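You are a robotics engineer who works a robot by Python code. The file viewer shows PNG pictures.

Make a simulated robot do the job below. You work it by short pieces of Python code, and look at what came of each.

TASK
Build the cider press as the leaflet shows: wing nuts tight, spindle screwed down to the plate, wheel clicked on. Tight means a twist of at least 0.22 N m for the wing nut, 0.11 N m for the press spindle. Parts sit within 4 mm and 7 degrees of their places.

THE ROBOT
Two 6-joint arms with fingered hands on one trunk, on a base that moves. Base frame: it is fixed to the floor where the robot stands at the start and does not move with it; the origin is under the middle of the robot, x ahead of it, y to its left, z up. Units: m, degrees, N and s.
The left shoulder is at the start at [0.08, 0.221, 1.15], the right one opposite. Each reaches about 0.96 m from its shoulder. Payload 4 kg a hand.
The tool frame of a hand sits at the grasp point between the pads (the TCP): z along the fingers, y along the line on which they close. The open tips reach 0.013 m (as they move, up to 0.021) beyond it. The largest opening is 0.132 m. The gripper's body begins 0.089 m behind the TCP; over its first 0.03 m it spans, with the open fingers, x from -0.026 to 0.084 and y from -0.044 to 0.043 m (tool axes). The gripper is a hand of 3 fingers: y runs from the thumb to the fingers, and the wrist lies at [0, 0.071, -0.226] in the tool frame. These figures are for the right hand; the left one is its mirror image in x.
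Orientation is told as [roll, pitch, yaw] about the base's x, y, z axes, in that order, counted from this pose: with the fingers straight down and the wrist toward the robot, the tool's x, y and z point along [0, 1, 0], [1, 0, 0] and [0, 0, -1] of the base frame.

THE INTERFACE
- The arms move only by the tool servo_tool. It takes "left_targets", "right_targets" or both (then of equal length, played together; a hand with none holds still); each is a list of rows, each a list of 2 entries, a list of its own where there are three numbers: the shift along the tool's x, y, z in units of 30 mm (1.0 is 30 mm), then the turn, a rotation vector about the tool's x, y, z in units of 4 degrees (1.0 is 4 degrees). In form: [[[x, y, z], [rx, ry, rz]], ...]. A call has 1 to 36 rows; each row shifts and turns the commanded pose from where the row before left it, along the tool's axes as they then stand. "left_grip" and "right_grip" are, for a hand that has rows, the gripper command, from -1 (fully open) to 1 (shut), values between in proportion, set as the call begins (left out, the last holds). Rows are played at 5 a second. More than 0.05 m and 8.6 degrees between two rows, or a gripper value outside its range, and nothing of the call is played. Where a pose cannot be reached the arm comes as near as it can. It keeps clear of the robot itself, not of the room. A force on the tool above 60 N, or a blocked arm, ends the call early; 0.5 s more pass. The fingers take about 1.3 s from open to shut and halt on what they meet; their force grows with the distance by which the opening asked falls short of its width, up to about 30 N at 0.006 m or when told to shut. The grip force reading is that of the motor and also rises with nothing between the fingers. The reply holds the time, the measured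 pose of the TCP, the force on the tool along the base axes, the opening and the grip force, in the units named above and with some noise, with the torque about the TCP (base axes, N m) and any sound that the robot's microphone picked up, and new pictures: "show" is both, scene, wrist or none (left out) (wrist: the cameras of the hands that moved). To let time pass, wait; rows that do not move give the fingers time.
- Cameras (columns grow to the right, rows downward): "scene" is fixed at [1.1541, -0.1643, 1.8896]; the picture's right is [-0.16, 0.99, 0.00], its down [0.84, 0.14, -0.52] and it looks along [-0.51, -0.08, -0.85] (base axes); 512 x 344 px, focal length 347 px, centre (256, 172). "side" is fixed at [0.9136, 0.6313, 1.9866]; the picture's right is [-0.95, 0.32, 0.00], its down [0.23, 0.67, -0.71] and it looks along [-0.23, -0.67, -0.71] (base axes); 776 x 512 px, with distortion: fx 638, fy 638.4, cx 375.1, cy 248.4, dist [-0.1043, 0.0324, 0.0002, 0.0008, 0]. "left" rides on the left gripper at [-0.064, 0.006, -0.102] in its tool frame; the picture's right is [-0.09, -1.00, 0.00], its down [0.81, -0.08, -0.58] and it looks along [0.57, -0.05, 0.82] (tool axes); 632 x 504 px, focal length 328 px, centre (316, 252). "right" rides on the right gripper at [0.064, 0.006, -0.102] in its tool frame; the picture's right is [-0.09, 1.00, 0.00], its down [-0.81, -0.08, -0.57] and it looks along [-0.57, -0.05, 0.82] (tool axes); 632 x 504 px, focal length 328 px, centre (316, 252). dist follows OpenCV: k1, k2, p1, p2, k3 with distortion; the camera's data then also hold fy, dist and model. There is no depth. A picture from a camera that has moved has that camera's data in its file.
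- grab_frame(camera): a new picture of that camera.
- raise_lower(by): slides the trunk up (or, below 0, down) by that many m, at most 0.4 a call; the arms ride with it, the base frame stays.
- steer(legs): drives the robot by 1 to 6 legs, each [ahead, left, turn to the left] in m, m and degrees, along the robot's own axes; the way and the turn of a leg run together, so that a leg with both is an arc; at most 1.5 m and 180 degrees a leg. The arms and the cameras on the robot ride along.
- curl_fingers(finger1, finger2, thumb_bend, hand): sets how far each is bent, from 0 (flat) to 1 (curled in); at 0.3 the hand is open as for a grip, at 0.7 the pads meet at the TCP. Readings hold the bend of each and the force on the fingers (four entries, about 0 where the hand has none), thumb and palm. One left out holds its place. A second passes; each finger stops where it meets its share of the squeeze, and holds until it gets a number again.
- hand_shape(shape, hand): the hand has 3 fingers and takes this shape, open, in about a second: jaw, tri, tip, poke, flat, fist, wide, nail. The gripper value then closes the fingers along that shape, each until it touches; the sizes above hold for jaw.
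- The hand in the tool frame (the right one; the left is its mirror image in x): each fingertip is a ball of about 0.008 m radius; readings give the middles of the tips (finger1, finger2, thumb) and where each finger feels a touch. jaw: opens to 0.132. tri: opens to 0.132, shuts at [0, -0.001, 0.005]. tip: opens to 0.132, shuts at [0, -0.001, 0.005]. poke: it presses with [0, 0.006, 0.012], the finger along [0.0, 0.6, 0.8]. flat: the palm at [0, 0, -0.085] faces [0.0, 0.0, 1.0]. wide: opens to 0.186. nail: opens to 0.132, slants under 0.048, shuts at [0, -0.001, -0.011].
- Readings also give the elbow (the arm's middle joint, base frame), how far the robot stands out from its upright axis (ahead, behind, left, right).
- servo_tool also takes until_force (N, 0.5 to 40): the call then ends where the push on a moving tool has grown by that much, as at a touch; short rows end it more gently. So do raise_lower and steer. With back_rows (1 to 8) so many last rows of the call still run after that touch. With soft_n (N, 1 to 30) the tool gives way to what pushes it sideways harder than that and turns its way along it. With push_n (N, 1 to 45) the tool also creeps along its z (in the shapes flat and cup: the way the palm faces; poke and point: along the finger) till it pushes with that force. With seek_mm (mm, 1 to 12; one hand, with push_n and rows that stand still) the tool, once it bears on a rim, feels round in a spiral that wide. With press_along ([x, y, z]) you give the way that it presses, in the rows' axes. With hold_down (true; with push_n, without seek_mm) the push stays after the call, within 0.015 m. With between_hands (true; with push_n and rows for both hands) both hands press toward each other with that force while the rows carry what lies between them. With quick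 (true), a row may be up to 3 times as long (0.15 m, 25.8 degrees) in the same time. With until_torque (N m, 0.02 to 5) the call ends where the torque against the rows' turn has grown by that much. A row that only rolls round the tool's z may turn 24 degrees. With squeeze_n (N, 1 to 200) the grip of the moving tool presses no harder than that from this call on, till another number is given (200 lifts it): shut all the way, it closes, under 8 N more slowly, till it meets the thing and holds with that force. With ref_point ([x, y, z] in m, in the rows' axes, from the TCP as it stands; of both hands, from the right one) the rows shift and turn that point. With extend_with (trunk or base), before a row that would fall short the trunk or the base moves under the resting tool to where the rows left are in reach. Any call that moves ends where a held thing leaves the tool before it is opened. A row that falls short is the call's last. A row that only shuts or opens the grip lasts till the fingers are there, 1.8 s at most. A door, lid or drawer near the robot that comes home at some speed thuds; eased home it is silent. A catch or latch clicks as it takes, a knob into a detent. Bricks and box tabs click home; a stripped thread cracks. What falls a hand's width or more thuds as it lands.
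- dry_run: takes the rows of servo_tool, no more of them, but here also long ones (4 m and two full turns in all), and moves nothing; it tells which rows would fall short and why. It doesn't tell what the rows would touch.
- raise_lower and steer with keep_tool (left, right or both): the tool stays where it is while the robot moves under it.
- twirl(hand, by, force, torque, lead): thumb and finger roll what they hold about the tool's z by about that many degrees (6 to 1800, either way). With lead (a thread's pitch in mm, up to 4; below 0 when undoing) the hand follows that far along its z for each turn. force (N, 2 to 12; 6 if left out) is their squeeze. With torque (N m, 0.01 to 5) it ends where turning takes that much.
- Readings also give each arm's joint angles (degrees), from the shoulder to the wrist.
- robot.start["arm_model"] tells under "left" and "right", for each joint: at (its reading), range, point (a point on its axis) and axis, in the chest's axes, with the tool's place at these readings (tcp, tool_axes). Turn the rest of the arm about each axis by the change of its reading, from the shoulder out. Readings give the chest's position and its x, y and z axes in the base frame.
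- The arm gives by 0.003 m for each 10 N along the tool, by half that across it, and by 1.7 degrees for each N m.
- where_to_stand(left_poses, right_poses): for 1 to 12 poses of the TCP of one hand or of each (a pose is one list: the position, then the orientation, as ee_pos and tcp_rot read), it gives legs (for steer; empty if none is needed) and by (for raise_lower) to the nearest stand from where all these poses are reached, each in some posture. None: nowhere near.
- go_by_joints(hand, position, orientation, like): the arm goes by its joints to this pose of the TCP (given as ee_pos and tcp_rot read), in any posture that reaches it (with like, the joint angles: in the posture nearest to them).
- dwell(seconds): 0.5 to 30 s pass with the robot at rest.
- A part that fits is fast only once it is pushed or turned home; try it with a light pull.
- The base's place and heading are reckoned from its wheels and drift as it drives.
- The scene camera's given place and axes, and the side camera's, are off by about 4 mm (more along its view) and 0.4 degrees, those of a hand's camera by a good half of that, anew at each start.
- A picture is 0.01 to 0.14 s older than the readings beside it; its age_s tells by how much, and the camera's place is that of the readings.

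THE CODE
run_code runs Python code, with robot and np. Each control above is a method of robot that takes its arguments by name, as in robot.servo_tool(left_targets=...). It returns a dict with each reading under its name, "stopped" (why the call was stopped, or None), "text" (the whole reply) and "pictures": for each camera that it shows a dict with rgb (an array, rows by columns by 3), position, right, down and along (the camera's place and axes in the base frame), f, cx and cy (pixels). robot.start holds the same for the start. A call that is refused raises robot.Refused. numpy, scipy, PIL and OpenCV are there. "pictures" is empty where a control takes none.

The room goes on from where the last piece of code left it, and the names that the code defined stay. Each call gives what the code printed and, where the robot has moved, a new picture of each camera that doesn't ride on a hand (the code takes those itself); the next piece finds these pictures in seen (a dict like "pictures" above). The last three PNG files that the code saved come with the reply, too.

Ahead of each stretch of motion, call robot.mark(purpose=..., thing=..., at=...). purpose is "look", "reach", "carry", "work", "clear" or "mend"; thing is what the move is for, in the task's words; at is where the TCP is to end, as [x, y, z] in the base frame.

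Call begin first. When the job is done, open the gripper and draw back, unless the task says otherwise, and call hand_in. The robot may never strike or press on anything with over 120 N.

Request:
begin()

```text
The code runs in /workdir/runs/start0.
clock: 0.0
left_ee_pos: [0.7284, 0.2213, 0.6186]
left_tcp_rot: [0.0, -28.6, -0.1]
left_contact_force: [-0.6, -0.7, 0.1]
left_moment: [0.02, 0.0, 0.0]
left_width: 0.132
left_finger_force: 0.0
left_shape: jaw
left_bend: [0.3, 0.3, 0.3]
left_finger forces: [0.0, 0.0, 0.0, 0.1, 0.0, 0.0]
left_fingertips: [[-0.0123, 0.0736, 0.0045], [0.0116, 0.0745, 0.0046], [0.0002, -0.0749, 0.0035]]
left_joint angles: [0.0, 36.9, 0.0, 56.2, 0.0, -104.3, 0.0]
left_elbow: [0.3349, 0.2213, 0.8741]
right_ee_pos: [0.2388, -0.2423, 1.2067]
right_tcp_rot: [0.0, 0.1, 0.0]
right_contact_force: [-0.3, 0.2, 0.4]
right_moment: [-0.02, -0.03, -0.01]
right_width: 0.1316
right_finger_force: 0.0
right_shape: jaw
right_bend: [0.3, 0.3, 0.3]
right_finger forces: [0.1, 0.1, 0.0, 0.0, 0.0, 0.0]
right_fingertips: [[0.0116, 0.0743, 0.0054], [-0.0121, 0.0738, 0.0052], [-0.0002, -0.0749, 0.004]]
right_joint angles: [5.4, 80.1, 0.0, 132.0, 3.6, 108.1, -3.0]
right_elbow: [0.454, -0.2564, 1.1227]
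trunk travel left (down, up): [-0.403, 0.437]
robot x, y, heading: [-0.001, -0.0006, 0.1]
stands out: [0.807, 0.29, 0.292, 0.31]
chest position: [0.0043, -0.0004, 1.1511]
chest axes: [[1.0, 0.0, -0.0033], [0.0, 1.0, 0.0002], [0.0033, -0.0002, 1.0]]
at 0 s; pictures: scene, side
```

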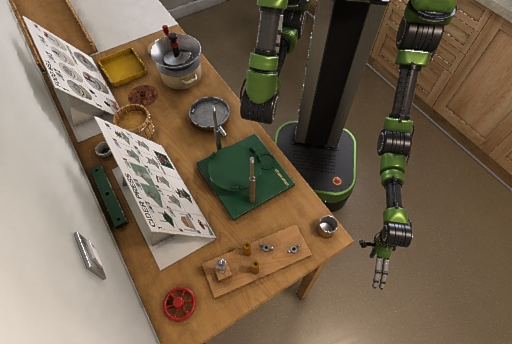

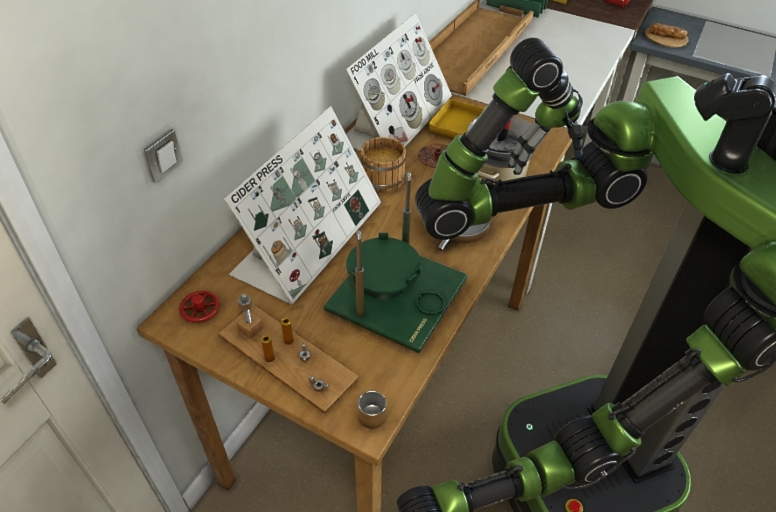

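```python
import cv2, json
from PIL import Image
print(robot.start.keys())
print(robot.start['arm_model'])
def save(name, rgb, crop=None, s=1):
    im = Image.fromarray(np.asarray(rgb).astype(np.uint8))
    if crop: im = im.crop(crop)
    if s!=1: im = im.resize((int(im.width*s), int(im.height*s)), Image.LANCZOS)
    im.save(name)
P = robot.start['pictures']
for k,v in P.items():
    print(k, {a:(b if a!='rgb' else b.shape) for a,b in v.items()})
r = robot.grab_frame(camera='right'); print(r.keys())
R0 = r['pictures']['right']
l = robot.grab_frame(camera='left')
L0 = l['pictures']['left']
save('r.png', R0['rgb'],s=1.5); save('l.png', L0['rgb'],s=1.5)
save('side_leaf.png', P['side']['rgb'], (210,95,400,315), 5)
```

```text
dict_keys(['stopped', 'text', 'clock', 'left_ee_pos', 'left_tcp_rot', 'left_contact_force', 'left_moment', 'left_width', 'left_finger_force', 'left_shape', 'left_bend', 'left_finger forces', 'left_fingertips', 'left_joint angles', 'left_elbow', 'right_ee_pos', 'right_tcp_rot', 'right_contact_force', 'right_moment', 'right_width', 'right_finger_force', 'right_shape', 'right_bend', 'right_finger forces', 'right_fingertips', 'right_joint angles', 'right_elbow', 'trunk travel left (down, up)', 'robot x, y, heading', 'stands out', 'chest position', 'chest axes', 'pictures', 'arm_model'])
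{'left': {'at': [0.0, 36.92, 0.0, 56.17, 0.0, -104.32, 0.01], 'range': [[-107.0, 107.0], [-66.0, 124.0], [0.0, 0.0], [2.0, 147.0], [-164.0, 164.0], [-115.0, 115.0], [-172.0, 172.0]], 'point': [[0.0759, 0.221, 0.104], [0.0762, 0.221, 0.0004], [0.1441, 0.221, -0.0894], [0.3327, 0.221, -0.2758], [0.4442, 0.221, -0.3074], [0.6764, 0.221, -0.2941], [0.663, 0.221, -0.3628]], 'axis': [[-0.0033, 0.0002, 1.0], [0.0, -1.0, 0.0002], [0.0, 0.0, 0.0], [0.0, -1.0, 0.0002], [-0.9984, 0.0, -0.0573], [0.0, -1.0, 0.0002], [0.1915, 0.0002, 0.9815]], 'slides': [False, False, False, False, False, False, False], 'tcp': [0.7237, 0.221, -0.5257], 'tool_axes': [[-0.0002, 1.0, -0.0001], [0.8749, 0.0003, 0.4842], [0.4842, 0.0, -0.8749]]}, 'right': {'at': [5.41, 80.14, 0.0, 131.96, 3.64, 108.12, -3.02], 'range': [[-107.0, 107.0], [-66.0, 124.0], [0.0, 0.0], [2.0, 147.0], [-164.0, 164.0], [-115.0, 115.0], [-172.0, 172.0]], 'point': [[0.0759, -0.2206, 0.104], [0.0762, -0.2207, 0.0004], [0.1866, -0.2311, -0.0185], [0.4506, -0.2561, -0.0252], [0.4243, -0.2537, 0.0876], [0.3006, -0.242, 0.2842], [0.2559, -0.242, 0.2303]], 'axis': [[0.0033, -0.0002, -1.0], [-0.0944, -0.9955, -0.0002], [0.0, 0.0, 0.0], [-0.0944, -0.9955, -0.0002], [-0.5319, 0.0503, 0.8453], [-0.0407, -0.9986, 0.0338], [-0.6385, 0.0, -0.7696]], 'slides': [False, False, False, False, False, False, False], 'tcp': [0.2312, -0.242, 0.0582], 'tool_axes': [[0.0002, 1.0, -0.0001], [1.0, -0.0002, 0.0055], [0.0055, -0.0001, -1.0]]}}
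scene {'position': array([ 1.1541, -0.1643,  1.8896]), 'right': array([-0.1622,  0.9868,  0.    ]), 'down': array([ 0.8419,  0.1384, -0.5216]), 'along': array([-0.5147, -0.0846, -0.8532]), 'f': 347.2, 'cx': 256.0, 'cy': 172.0, 'age_s': 0.042, 'rgb': (344, 512, 3)}
right {'position': array([ 0.2463, -0.1781,  1.3089]), 'right': array([ 9.958e-01, -9.180e-02, -1.000e-04]), 'down': array([-0.0751, -0.8149,  0.5747]), 'along': array([-0.0528, -0.5723, -0.8183]), 'f': 328.4, 'cx': 316.0, 'cy': 252.0, 'age_s': 0.031, 'rgb': (504, 632, 3)}
left {'position': array([0.6825, 0.1578, 0.7135]), 'right': array([-0.8737, -0.0934, -0.4774]), 'down': array([-0.343 ,  0.8143,  0.4683]), 'along': array([ 0.345 ,  0.5729, -0.7436]), 'f': 328.4, 'cx': 316.0, 'cy': 252.0, 'age_s': 0.019, 'rgb': (504, 632, 3)}
side {'position': array([0.9136, 0.6313, 1.9866]), 'right': array([-0.9478,  0.3188,  0.    ]), 'down': array([ 0.2256,  0.6708, -0.7065]), 'along': array([-0.2253, -0.6697, -0.7077]), 'f': 638.0, 'cx': 375.1, 'cy': 248.4, 'fy': 638.4, 'dist': array([-0.1043,  0.0324,  0.0002,  0.0008,  0.    ]), 'model': 'radial', 'age_s': 0.018, 'rgb': (512, 776, 3)}
dict_keys(['stopped', 'text', 'taken', 'pictures'])
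at 0 s; pictures: r.png, l.png, side_leaf.png
```

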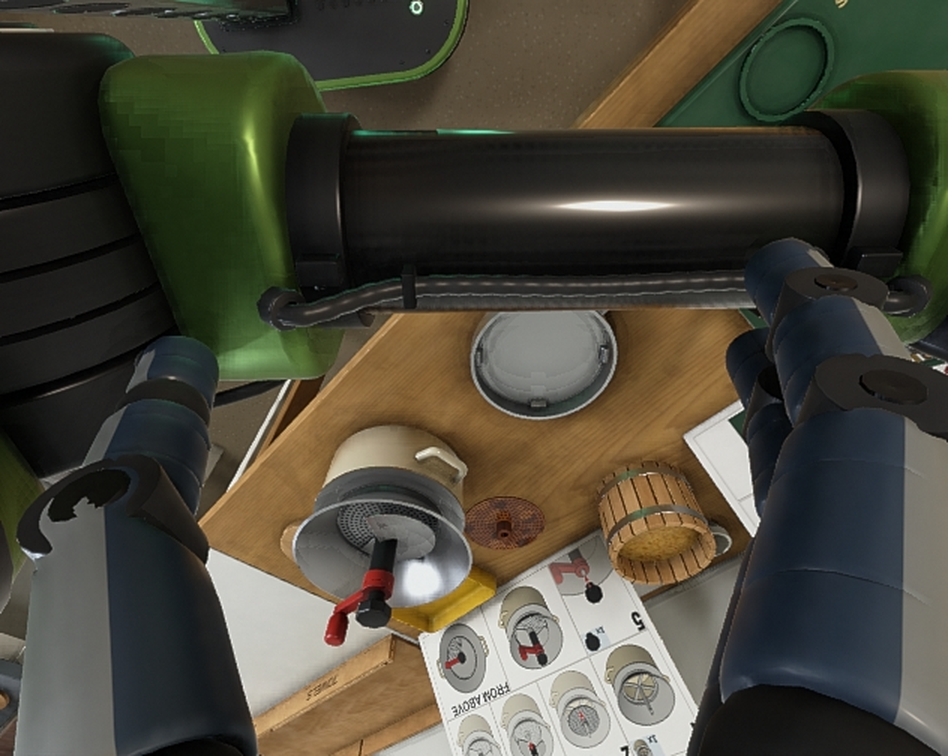

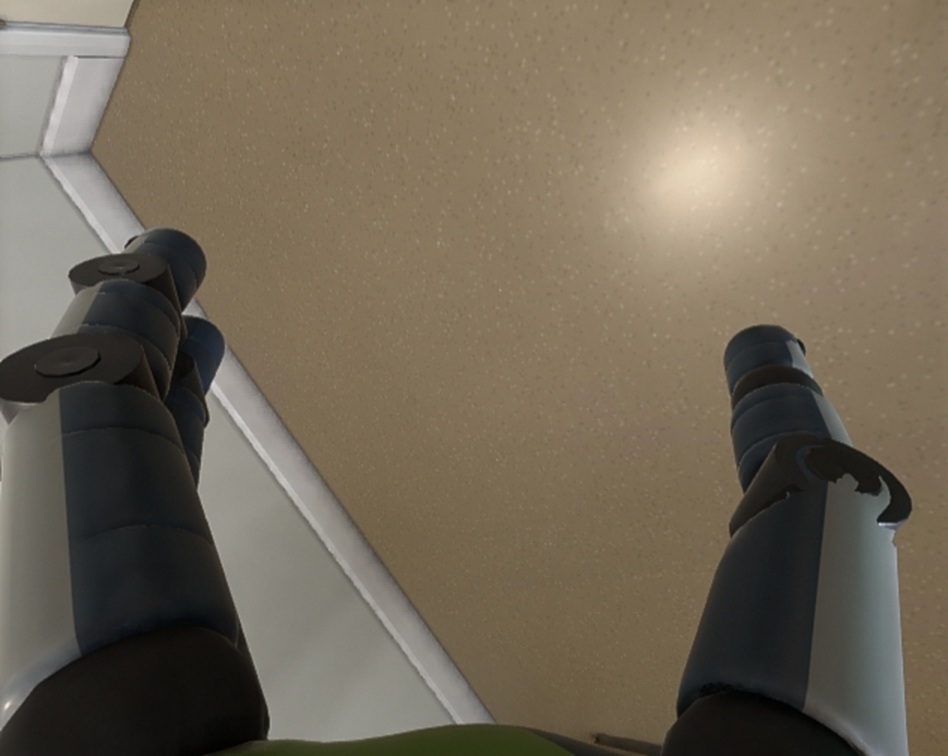

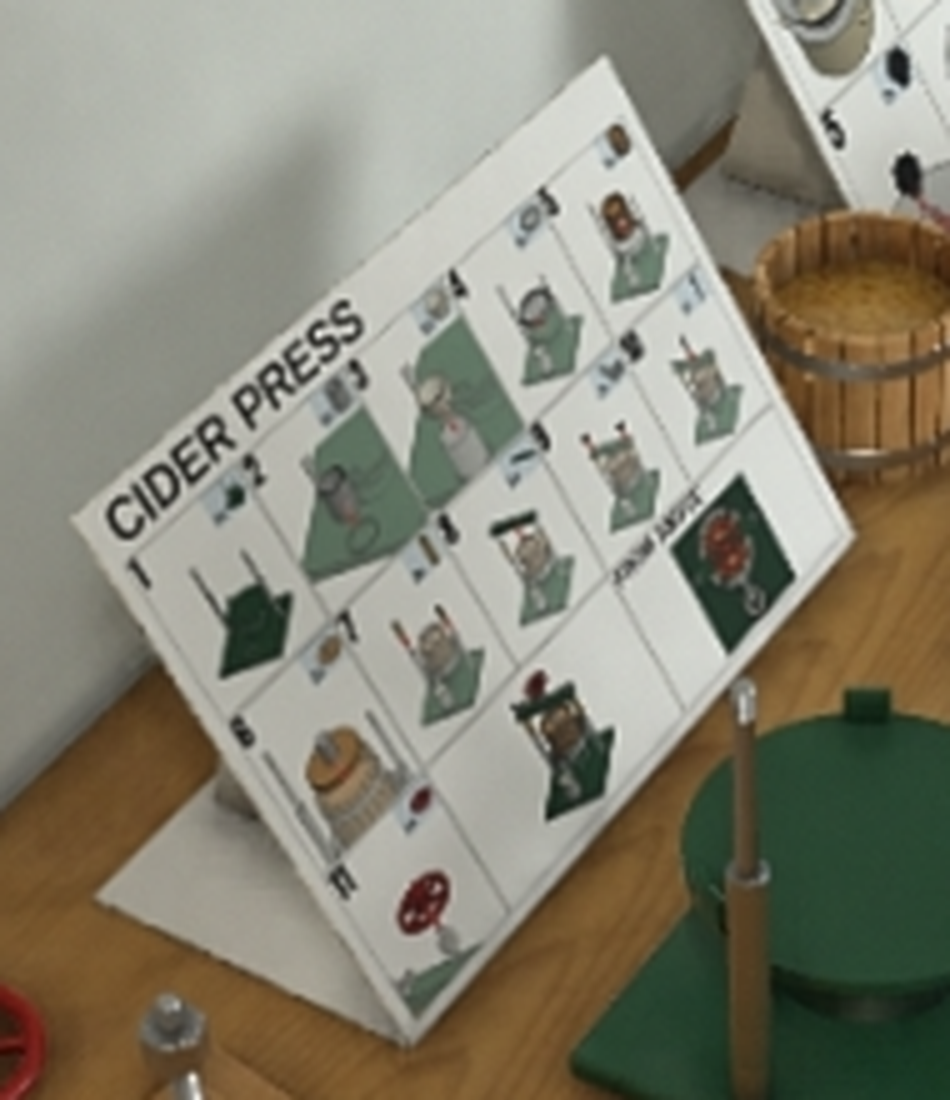

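```python
def avg(cam,n=8):
    fr=[robot.grab_frame(camera=cam)['pictures'][cam] for i in range(n)]
    d=dict(fr[-1]); d['rgb']=np.mean([f['rgb'].astype(float) for f in fr],0)
    return d
S0=avg('side',10); C0=avg('scene',10)
def rect(rgb,pts,W,H):
    M=cv2.getPerspectiveTransform(np.float32(pts),np.float32([[0,0],[W,0],[W,H],[0,H]]))
    return np.clip(cv2.warpPerspective(rgb.astype(np.float32),M,(W,H),flags=cv2.INTER_LANCZOS4),0,255)
pts=[(210+70/5-.5,95+517/5-.5),(210+605/5-.5,95+55/5-.5),(210+857/5-.5,95+535/5-.5),(210+408/5-.5,95+1045/5-.5)]
save('leaf.png',rect(S0['rgb'],pts,1400,1000))
save('side_all.png',S0['rgb'],(120,80,580,470),3)
save('scene_all.png',C0['rgb'],(60,10,370,340),4)
```

```text
at 0 s; pictures: leaf.png, side_all.png, scene_all.png
```

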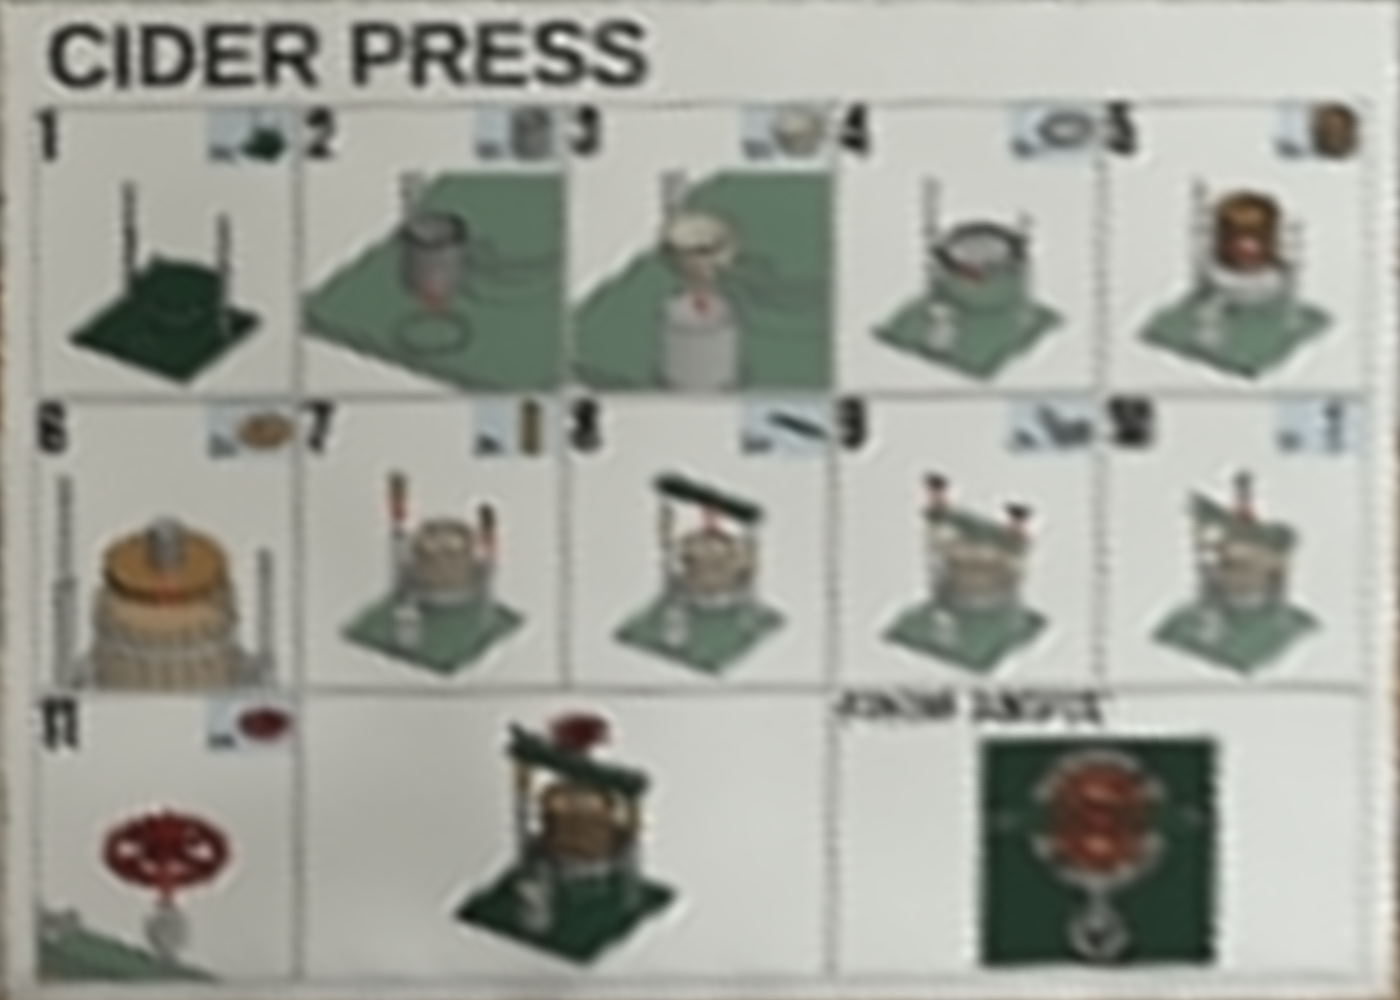

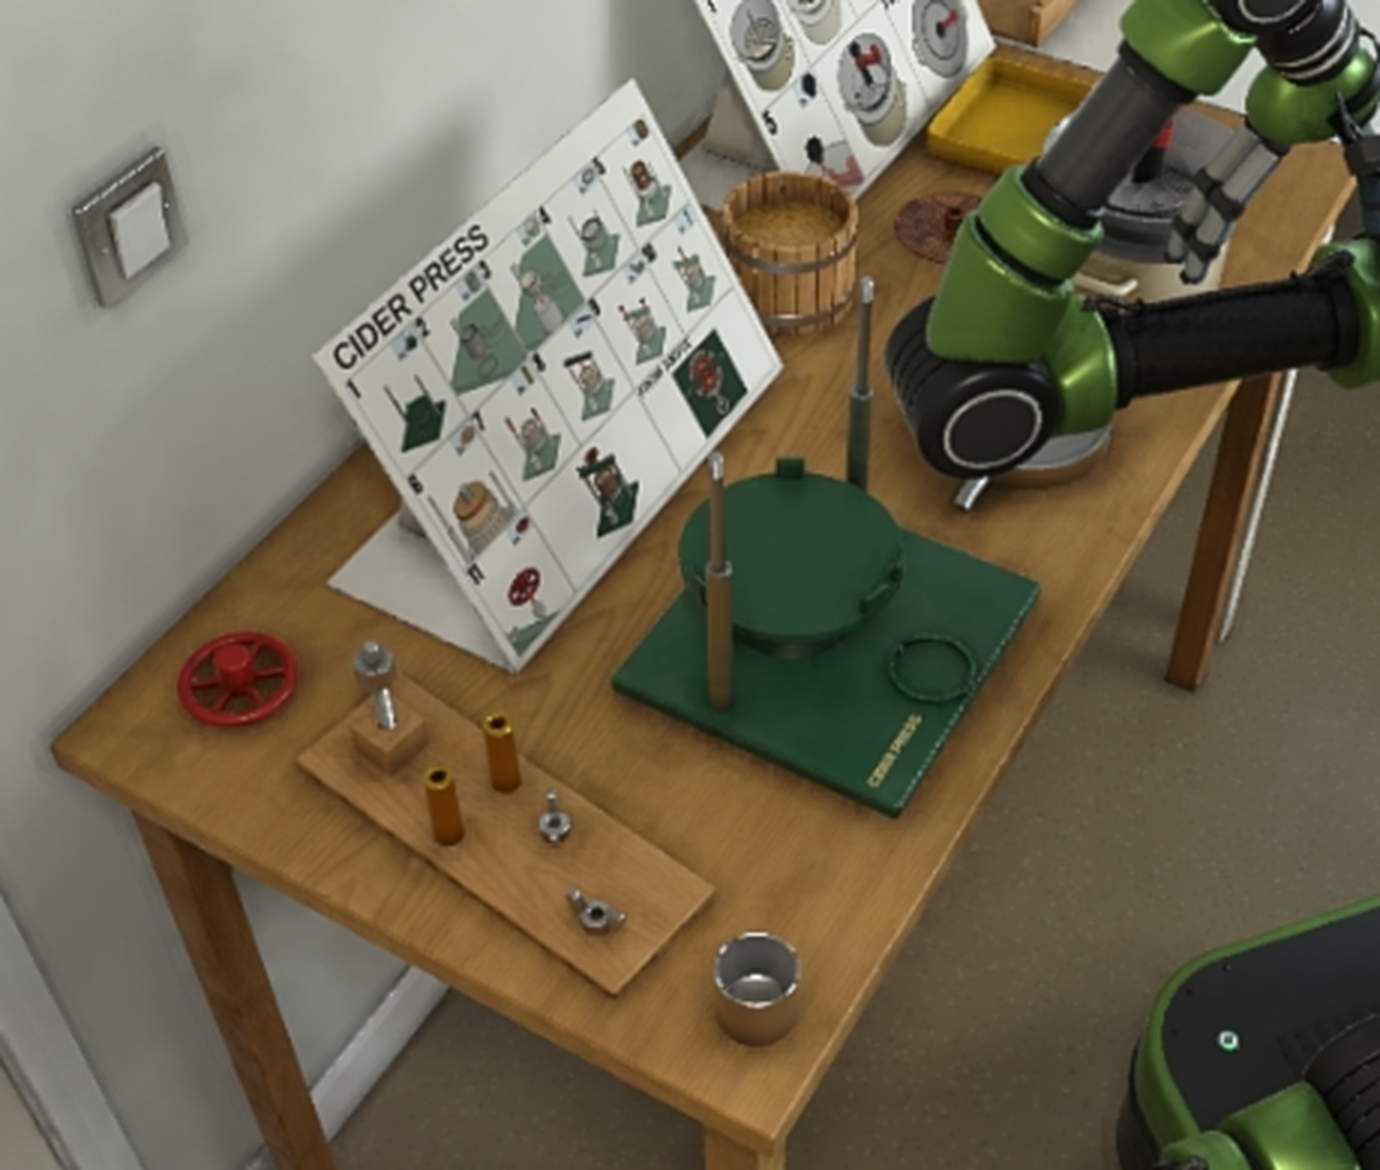

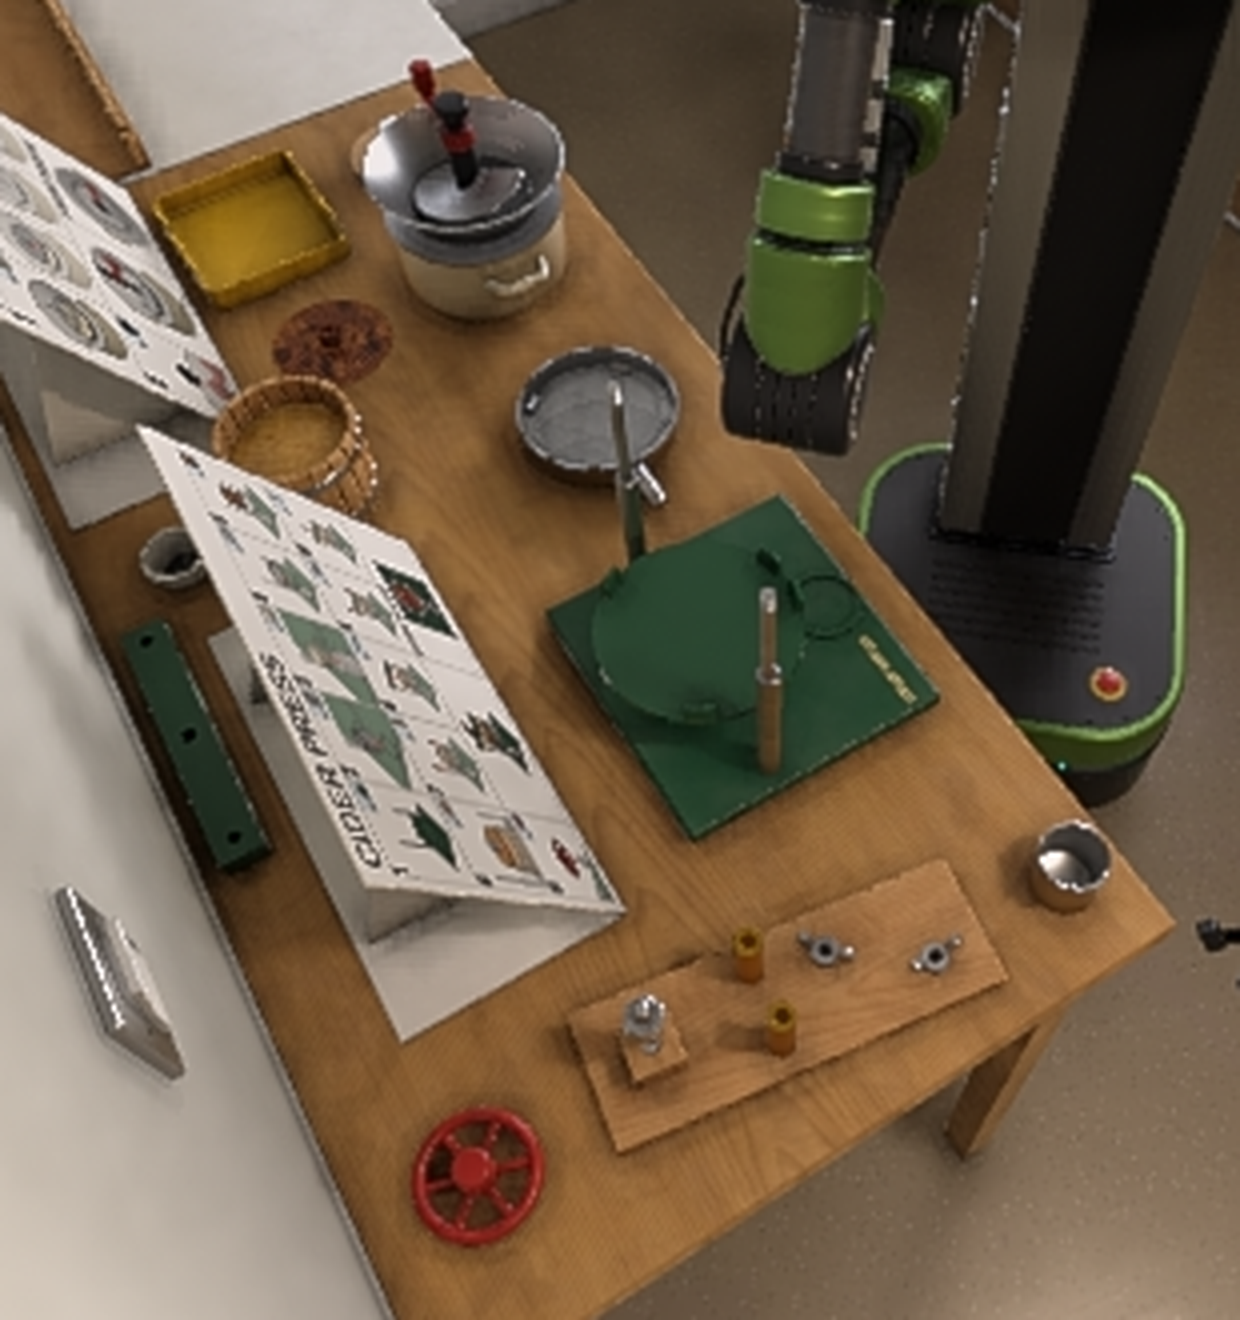

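```python
from scipy.spatial.transform import Rotation as Rot
from scipy.optimize import least_squares
np.set_printoptions(precision=4,suppress=True,linewidth=160)
def camR(c):
    M=np.array([c['right'],c['down'],c['along']],float)
    U,_,V=np.linalg.svd(M); return U@V
def K(c): return np.array([[c['f'],0,c['cx']],[0,c.get('fy',c['f']),c['cy']],[0,0,1.]])
def ray(c,uv):
    if 'dist' in c:
        p=cv2.undistortPoints(np.float64([[uv]]),K(c),np.float64(c['dist']))[0,0]
    else: p=np.array([(uv[0]-c['cx'])/c['f'],(uv[1]-c['cy'])/c['f']])
    d=camR(c).T@np.array([p[0],p[1],1.]); return np.array(c['position'],float),d/np.linalg.norm(d)
def proj(c,X):
    X=np.atleast_2d(np.array(X,float)); q=(X-np.array(c['position']))@camR(c).T
    x=q[:,0]/q[:,2]; y=q[:,1]/q[:,2]
    if 'dist' in c:
        k1,k2,p1,p2,k3=c['dist']; r2=x*x+y*y; s=1+k1*r2+k2*r2*r2+k3*r2**3
        x,y=x*s+2*p1*x*y+p2*(r2+2*x*x), y*s+p1*(r2+2*y*y)+2*p2*x*y
    return np.stack([c['f']*x+c['cx'],c.get('fy',c['f'])*y+c['cy']],1)
def onz(c,uv,z):
    o,d=ray(c,uv); return o+d*(z-o[2])/d[2]
def tri(*obs):
    A=np.zeros((3,3));b=np.zeros(3);rs=[]
    for c,uv in obs:
        o,d=ray(c,uv); M=np.eye(3)-np.outer(d,d); A+=M; b+=M@o; rs.append((o,M))
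    X=np.linalg.solve(A,b); return X,[round(float(np.linalg.norm(M@(X-o))*1000),1) for o,M in rs]
sd=lambda u,v:(120+u/3,80+v/3)
sc=lambda u,v:(60+u/4,10+v/4)
pairs={'table corner FL':((775,1135),(1175,925)),
'base FL':((897,806),(940,693)),'base BL':((613,682),(695,832)),'base FR':((1041,585),(779,495)),
'rodL top':((716,457),(768,592)),'rodR top':((867,281),(615,384)),
'rodL shoulder':((719,568),(769,674)),'rodL foot':((720,703),(770,765)),
'cup top':((758,970),(1072,856)),'wheel hub':((233,657),(471,1166)),
'sleeve1 top':((497,722),(748,940)),'sleeve2 top':((438,776),(782,1015)),
'nut1':((555,823),(826,948)),'nut2':((596,913),(936,956)),'spindle top':((372,648),(645,1003)),
'board c1':((714,888),(945,860)),'board c2':((614,990),(1008,978)),'board c3':((298,762),(619,1150)),
'leaf TL':((313,356),(366,886)),'leaf TR':((634,80),(137,426)),'leaf BL':((515,668),(625,911)),'leaf BR':((783,366),(405,540)),
'leaf foot':((328,583),(402,1041)),'basket top':((790,208),(287,430)),'ring':((932,668),(828,606)),'spout':((962,503),(658,497)),
}
for k,(a,b) in pairs.items():
    print(k,*tri((S0,sd(*a)),(C0,sc(*b))))
```

```text
table corner FL [0.7202 0.0818 0.8252] [2.5, 2.5]
base FL [ 0.5538 -0.126   0.8471] [5.0, 5.0]
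base BL [ 0.7167 -0.3082  0.8452] [7.2, 7.2]
base FR [ 0.3602 -0.2986  0.8407] [5.1, 5.1]
rodL top [ 0.646  -0.2578  1.1078] [4.9, 4.9]
rodR top [ 0.4844 -0.4001  1.1106] [5.6, 5.6]
rodL shoulder [ 0.6457 -0.2583  0.9985] [4.6, 4.6]
rodL foot [ 0.6468 -0.2585  0.8484] [5.5, 5.5]
cup top [ 0.6996 -0.0101  0.8772] [4.3, 4.3]
wheel hub [ 0.9966 -0.4145  0.8564] [4.5, 4.5]
sleeve1 top [ 0.8187 -0.2454  0.9078] [4.6, 4.6]
sleeve2 top [ 0.8691 -0.2118  0.9068] [4.6, 4.6]
nut1 [ 0.7946 -0.1895  0.8478] [4.8, 4.8]
nut2 [ 0.7871 -0.105   0.8492] [4.2, 4.2]
spindle top [ 0.8913 -0.3025  0.954 ] [5.9, 5.9]
board c1 [ 0.7013 -0.1058  0.8379] [3.7, 3.7]
board c2 [ 0.7911 -0.0478  0.8389] [3.5, 3.5]
board c3 [ 0.9647 -0.3168  0.8313] [4.9, 4.9]
leaf TL [ 0.8864 -0.4647  1.0936] [3.9, 3.9]
leaf TR [ 0.5659 -0.7471  1.0911] [5.9, 5.9]
leaf BL [ 0.7866 -0.352   0.8363] [5.0, 5.0]
leaf BR [ 0.466  -0.6339  0.833 ] [7.7, 7.7]
leaf foot [ 0.9123 -0.4991  0.826 ] [4.7, 4.7]
basket top [ 0.4287 -0.7313  0.9326] [4.3, 4.3]
ring [ 0.4839 -0.2341  0.8538] [3.8, 3.8]
spout [ 0.3817 -0.4108  0.8382] [7.1, 7.1]
at 0 s; pictures: none, as the robot has not moved
```

```python
def pert(c,p):
    d=dict(c); R=Rot.from_rotvec(p[3:6]).as_matrix()
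    d['position']=np.array(c['position'])+p[:3]
    M=camR(c)@R.T
    d['right'],d['down'],d['along']=M
    return d
names=list(pairs)
X0=np.array([tri((S0,sd(*pairs[k][0])),(C0,sc(*pairs[k][1])))[0] for k in names])
us=np.array([sd(*pairs[k][0]) for k in names])-0.5; uc=np.array([sc(*pairs[k][1]) for k in names])-0.5
def res(p):
    s=pert(S0,p[:6]); c=pert(C0,p[6:12]); X=p[12:].reshape(-1,3)
    r=[((proj(s,X)-us)/0.7).ravel(),((proj(c,X)-uc)/0.6).ravel(),p[0:3]/0.004,p[3:6]/np.radians(.4),p[6:9]/0.004,p[9:12]/np.radians(.4)]
    i=names.index
    r.append((X[i('rodL top'),:2]-X[i('rodL foot'),:2])/0.001)
    r.append([(X[i('rodL top'),2]-X[i('rodR top'),2])/0.001,(X[i('base FL'),2]-X[i('base FR'),2])/0.001,(X[i('base FL'),2]-X[i('base BL'),2])/0.001,(X[i('leaf TL'),2]-X[i('leaf TR'),2])/0.001])
    return np.concatenate(r)
sol=least_squares(res,np.r_[np.zeros(12),X0.ravel()],loss='soft_l1')
pS,pC=sol.x[:6],sol.x[6:12]; print(pS,pC, sol.cost)
S1=pert(S0,pS); C1=pert(C0,pC)
XX=dict(zip(names,sol.x[12:].reshape(-1,3)))
d=XX['base FL']-XX['base FR']; print('ang base',np.degrees(np.arctan2(d[1],d[0])))
d=XX['rodL top']-XX['rodR top']; print('ang rods',np.degrees(np.arctan2(d[1],d[0])),np.linalg.norm(d))
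d=XX['leaf TL']-XX['leaf TR']; print('ang leaf',np.degrees(np.arctan2(d[1],d[0])),np.linalg.norm(d))
a=onz(C1,sc(1175,925),0.825); b=onz(C1,sc(470,60),0.825); d=a-b; print('table front',np.degrees(np.arctan2(d[1],d[0])),a,b)
HD=-48.5
RT=Rot.from_euler('z',HD,degrees=True).as_matrix()  # table axes -> base
T=lambda X: np.array(X)@RT
B=lambda U: np.array(U)@RT.T
for k in names: print(k,T(XX[k]))
print()
for k,uv,z in [('table FR',(470,60),.825),('back edge1',(400,1310),.825),('back edge2',(70,555),.825),('beam h1',(147,640),.85),('beam h2',(189,735),.85),('beam h3',(234,836),.85),
  ('beam c1',(124,630),.85),('beam c2',(166,620),.85),('beam c3',(268,845),.85),('beam c4',(222,868),.85),('strainer',(176,556),.855),('pan',(597,408),.855),('rust',(332,340),.83),('mill top',(464,162),.98),('tan',(352,155),.835),
  ('leaf foot R',(210,635),.825),('leaf2 BL',(222,418),.83),('leaf2 foot',(75,530),.825),('yellow',(250,220),.84)]:
    print(k,T(onz(C1,np.array(sc(*uv))-.5,z)))
print('back corner',T(onz(S1,sd(55,745),.825)))
save('a.png',C0['rgb'],(80,100,160,240),9)
save('b.png',C0['rgb'],(90,20,240,150),8)
save('c.png',R0['rgb'],(150,180,520,420),4)
```

```text
[-0.0003 -0.0002  0.0007 -0.0041  0.0053 -0.0016] [ 0.0003  0.0002 -0.0007  0.0019 -0.0001  0.0007] 7.968033979421444
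ang base 41.64999920494368
ang rods 41.361232484791614 0.21710939646516492
ang leaf 41.34279670633336 0.4247306304927478
table front 41.754725378814804 [0.7179 0.0831 0.825 ] [-0.2474 -0.7786  0.825 ]
table corner FL [0.4159 0.5898 0.8332]
base FL [0.4615 0.3275 0.852 ]
base BL [0.7054 0.3307 0.852 ]
base FR [0.4622 0.0722 0.8518]
rodL top [0.6211 0.3114 1.1145]
rodR top [0.6206 0.0943 1.1147]
rodL shoulder [0.621  0.3104 1.0051]
rodL foot [0.6213 0.3114 0.8568]
cup top [0.4713 0.5143 0.8842]
wheel hub [0.9676 0.4703 0.867 ]
sleeve1 top [0.7253 0.4484 0.9158]
sleeve2 top [0.7335 0.5082 0.9149]
nut1 [0.6678 0.467  0.856 ]
nut2 [0.5997 0.5171 0.8571]
spindle top [0.8158 0.4654 0.962 ]
board c1 [0.5437 0.4522 0.8458]
board c2 [0.5597 0.5577 0.8468]
board c3 [0.8743 0.5105 0.8413]
leaf TL [0.9337 0.3546 1.0999]
leaf TR [ 0.9325 -0.0702  1.0998]
leaf BL [0.7834 0.3542 0.8455]
leaf BR [ 0.7827 -0.0722  0.8412]
leaf foot [0.9751 0.3517 0.837 ]
basket top [ 0.8303 -0.1645  0.941 ]
ring [0.4958 0.2046 0.8614]
spout [0.5605 0.0116 0.8453]

table FR [ 0.4196 -0.706   0.825 ]
back edge1 [1.0541 0.5195 0.825 ]
back edge2 [ 1.053  -0.2373  0.825 ]
beam h1 [ 1.0196 -0.0876  0.85  ]
beam h2 [1.0206 0.0231 0.85  ]
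beam h3 [1.0214 0.1316 0.85  ]
beam c1 [ 1.0334 -0.1085  0.85  ]
beam c2 [ 0.9985 -0.099   0.85  ]
beam c3 [1.0009 0.1537 0.85  ]
beam c4 [1.0393 0.1531 0.85  ]
strainer [ 0.9671 -0.1571  0.855 ]
pan [ 0.5595 -0.1103  0.855 ]
rust [ 0.7403 -0.358   0.83  ]
mill top [ 0.5607 -0.3528  0.98  ]
tan [ 0.6113 -0.6079  0.835 ]
leaf foot R [ 0.9729 -0.0829  0.825 ]
leaf2 BL [ 0.8736 -0.3173  0.83  ]
leaf2 foot [ 1.0402 -0.2634  0.825 ]
yellow [ 0.7486 -0.5612  0.84  ]
back corner [1.0581 0.5872 0.825 ]
at 0 s; pictures: a.png, b.png, c.png
```

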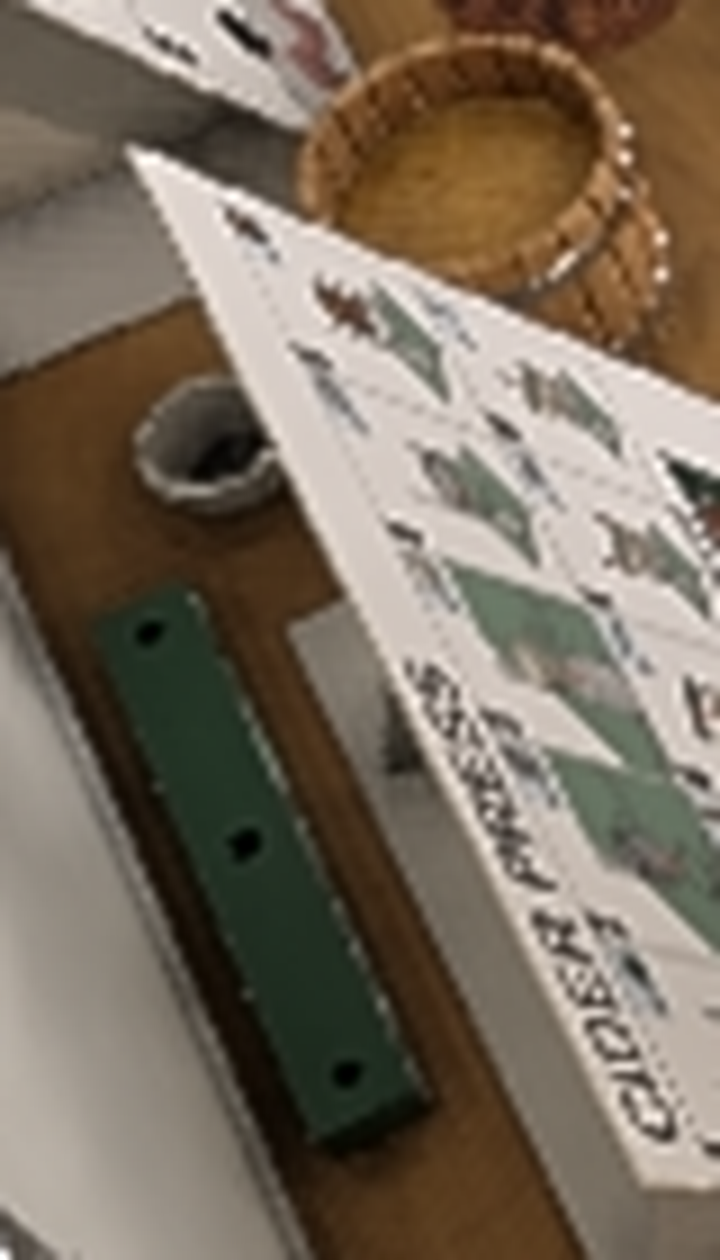

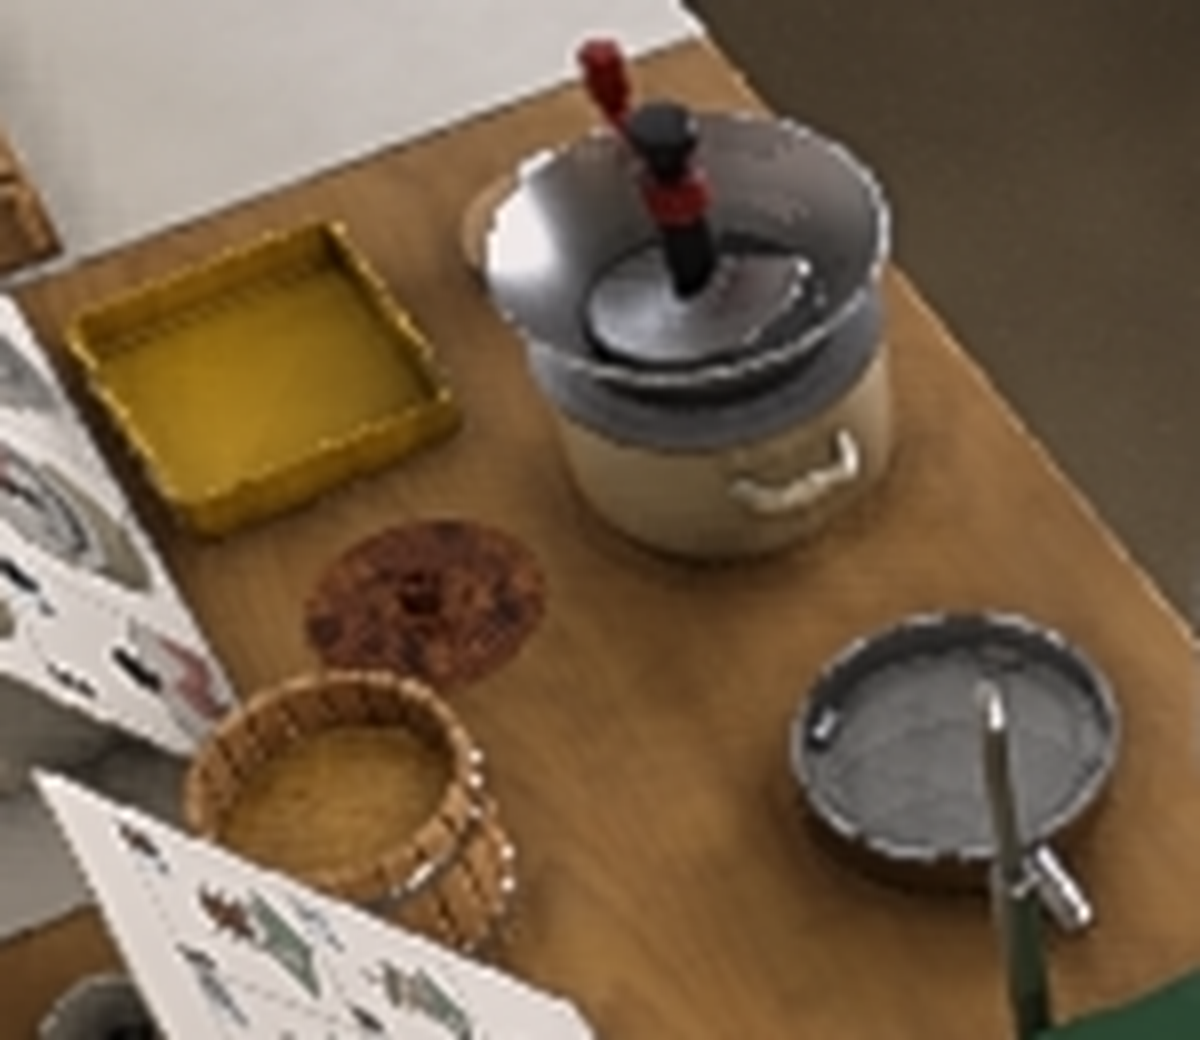

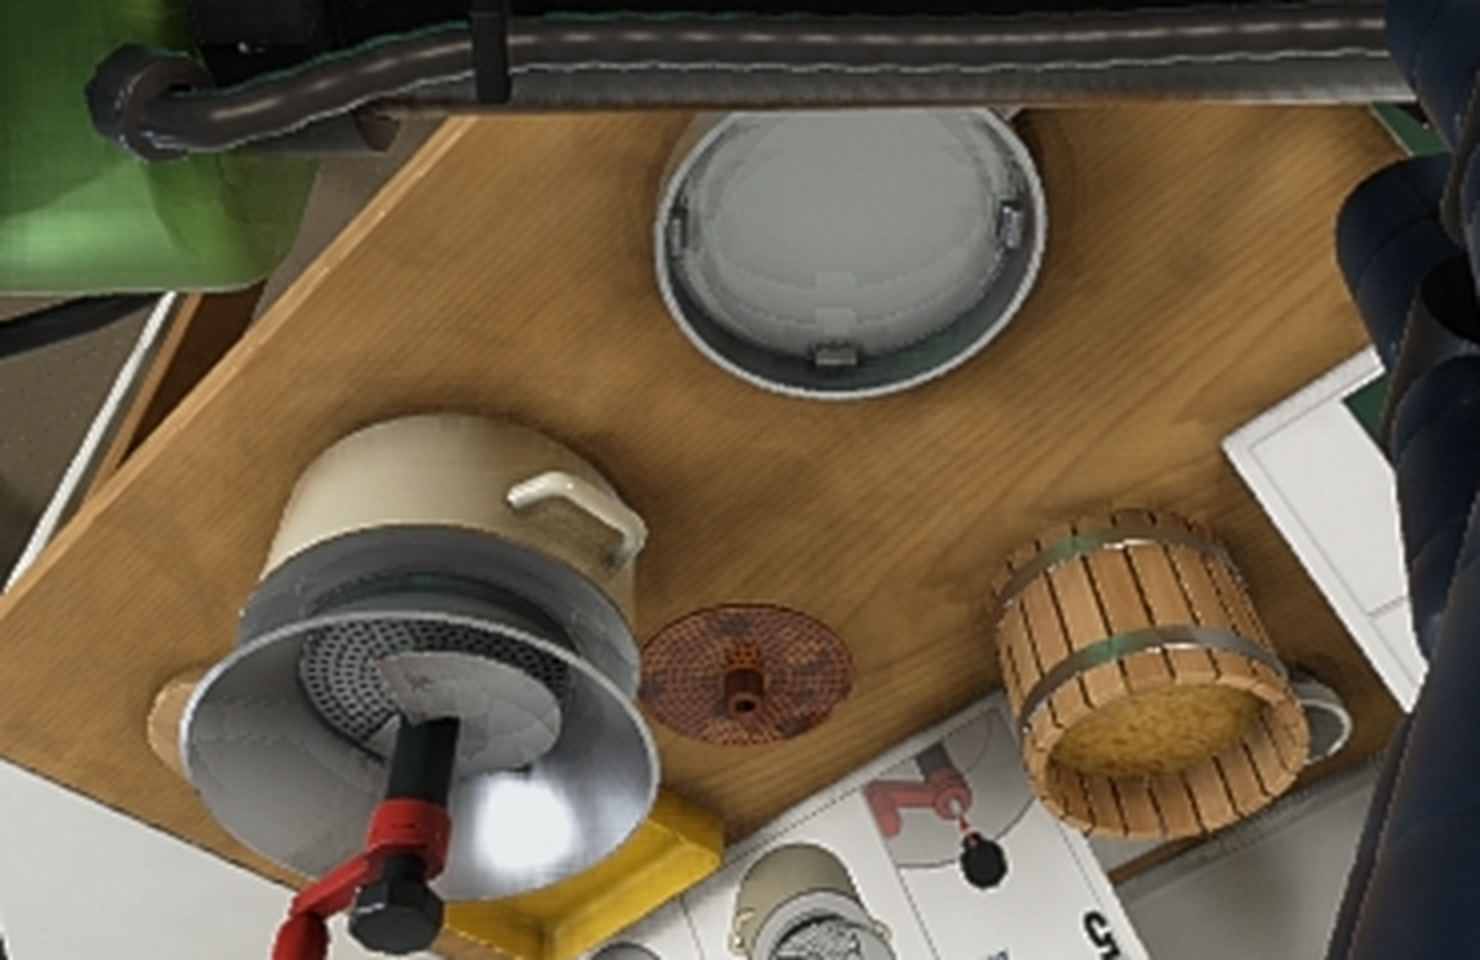

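```python
save('a.png',S0['rgb'],(380,0,776,512),2.5)
save('b.png',C0['rgb'],(220,0,460,310),4)
print('switch', [T(tri((S1,np.array(sd(*a))-.5),(C1,np.array(sc(*b))-.5))[0]) for a,b in [((72,205),(183,1068)),((163,147),(72,888))]])
print(tri((S1,np.array(sd(72,205))-.5),(C1,np.array(sc(183,1068))-.5)),tri((S1,np.array(sd(163,147))-.5),(C1,np.array(sc(72,888))-.5)))
print('estop',tri((S1,(574,505)),(C1,(337,181))))
print('led',tri((S1,(529,426)),(C1,(325.5,201))))
AM=robot.start['arm_model']
R0t=np.array([[0,1,0],[1,0,0],[0,0,-1.]]).T
def rpy2R(r): return Rot.from_euler('xyz',r,degrees=True).as_matrix()@R0t
def R2rpy(R): return Rot.from_matrix(R@R0t.T).as_euler('xyz',degrees=True)
def fk(h,q):
    m=AM[h]; R=np.eye(3); t=np.zeros(3); pts=[]; axs=[]
    for i in range(7):
        p=np.array(m['point'][i]); a=np.array(m['axis'][i])
        pts.append(R@p+t); axs.append(R@a)
        if i==2: continue
        Ri=Rot.from_rotvec(a/np.linalg.norm(a)*np.radians(q[i]-m['at'][i])).as_matrix()
        t=R@(p-Ri@p)+t; R=R@Ri
    return R@np.array(m['tcp'])+t, R@np.array(m['tool_axes']).T, np.array(pts), np.array(axs)
def ik(h,p,R,q0):
    q=np.array(q0,float); idx=[0,1,3,4,5,6]
    for it in range(60):
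        P_,R_,pts,axs=fk(h,q)
        e=np.r_[p-P_,0.3*Rot.from_matrix(R@R_.T).as_rotvec()]
        if np.linalg.norm(e)<2e-5: break
        J=np.array([np.r_[np.cross(axs[i],P_-pts[i]),0.3*axs[i]] for i in idx]).T
        dq=np.linalg.solve(J.T@J+1e-5*np.eye(6),J.T@e)
        dq*=min(1,0.3/np.abs(dq).max())
        q[idx]+=np.degrees(dq)
    rg=np.array(AM[h]['range'])
    marg=min(min(q[i]-rg[i,0],rg[i,1]-q[i]) for i in idx)
    return q,np.linalg.norm(e),marg
for h in ('left','right'):
    P_,R_,pts,axs=fk(h,AM[h]['at']); print(h,(pts-P_)@R_)
```

```text
switch [array([1.0238, 0.4639, 1.2633]), array([1.0497, 0.3464, 1.2364])]
(array([ 1.0258, -0.4594,  1.2633]), [11.1, 11.1]) (array([ 0.955 , -0.5567,  1.2364]), [1.3, 1.3])
estop (array([0.1484, 0.1193, 0.2526]), [3.3, 3.3])
led (array([0.3653, 0.0166, 0.563 ]), [74.7, 74.7])
left [[ 0.0001 -0.2619 -0.8646]
 [ 0.0001 -0.3118 -0.7738]
 [ 0.0001 -0.2958 -0.6624]
 [ 0.0001 -0.2211 -0.408 ]
 [ 0.     -0.1388 -0.3263]
 [-0.      0.0708 -0.2255]
 [-0.      0.0258 -0.1719]]
right [[ 0.0214 -0.1551 -0.0467]
 [ 0.0213 -0.1553  0.0569]
 [ 0.0109 -0.045   0.0765]
 [-0.014   0.2189  0.0846]
 [-0.0117  0.1933 -0.0283]
 [-0.      0.0706 -0.2256]
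 [-0.      0.0256 -0.172 ]]
at 0 s; pictures: a.png, b.png
```

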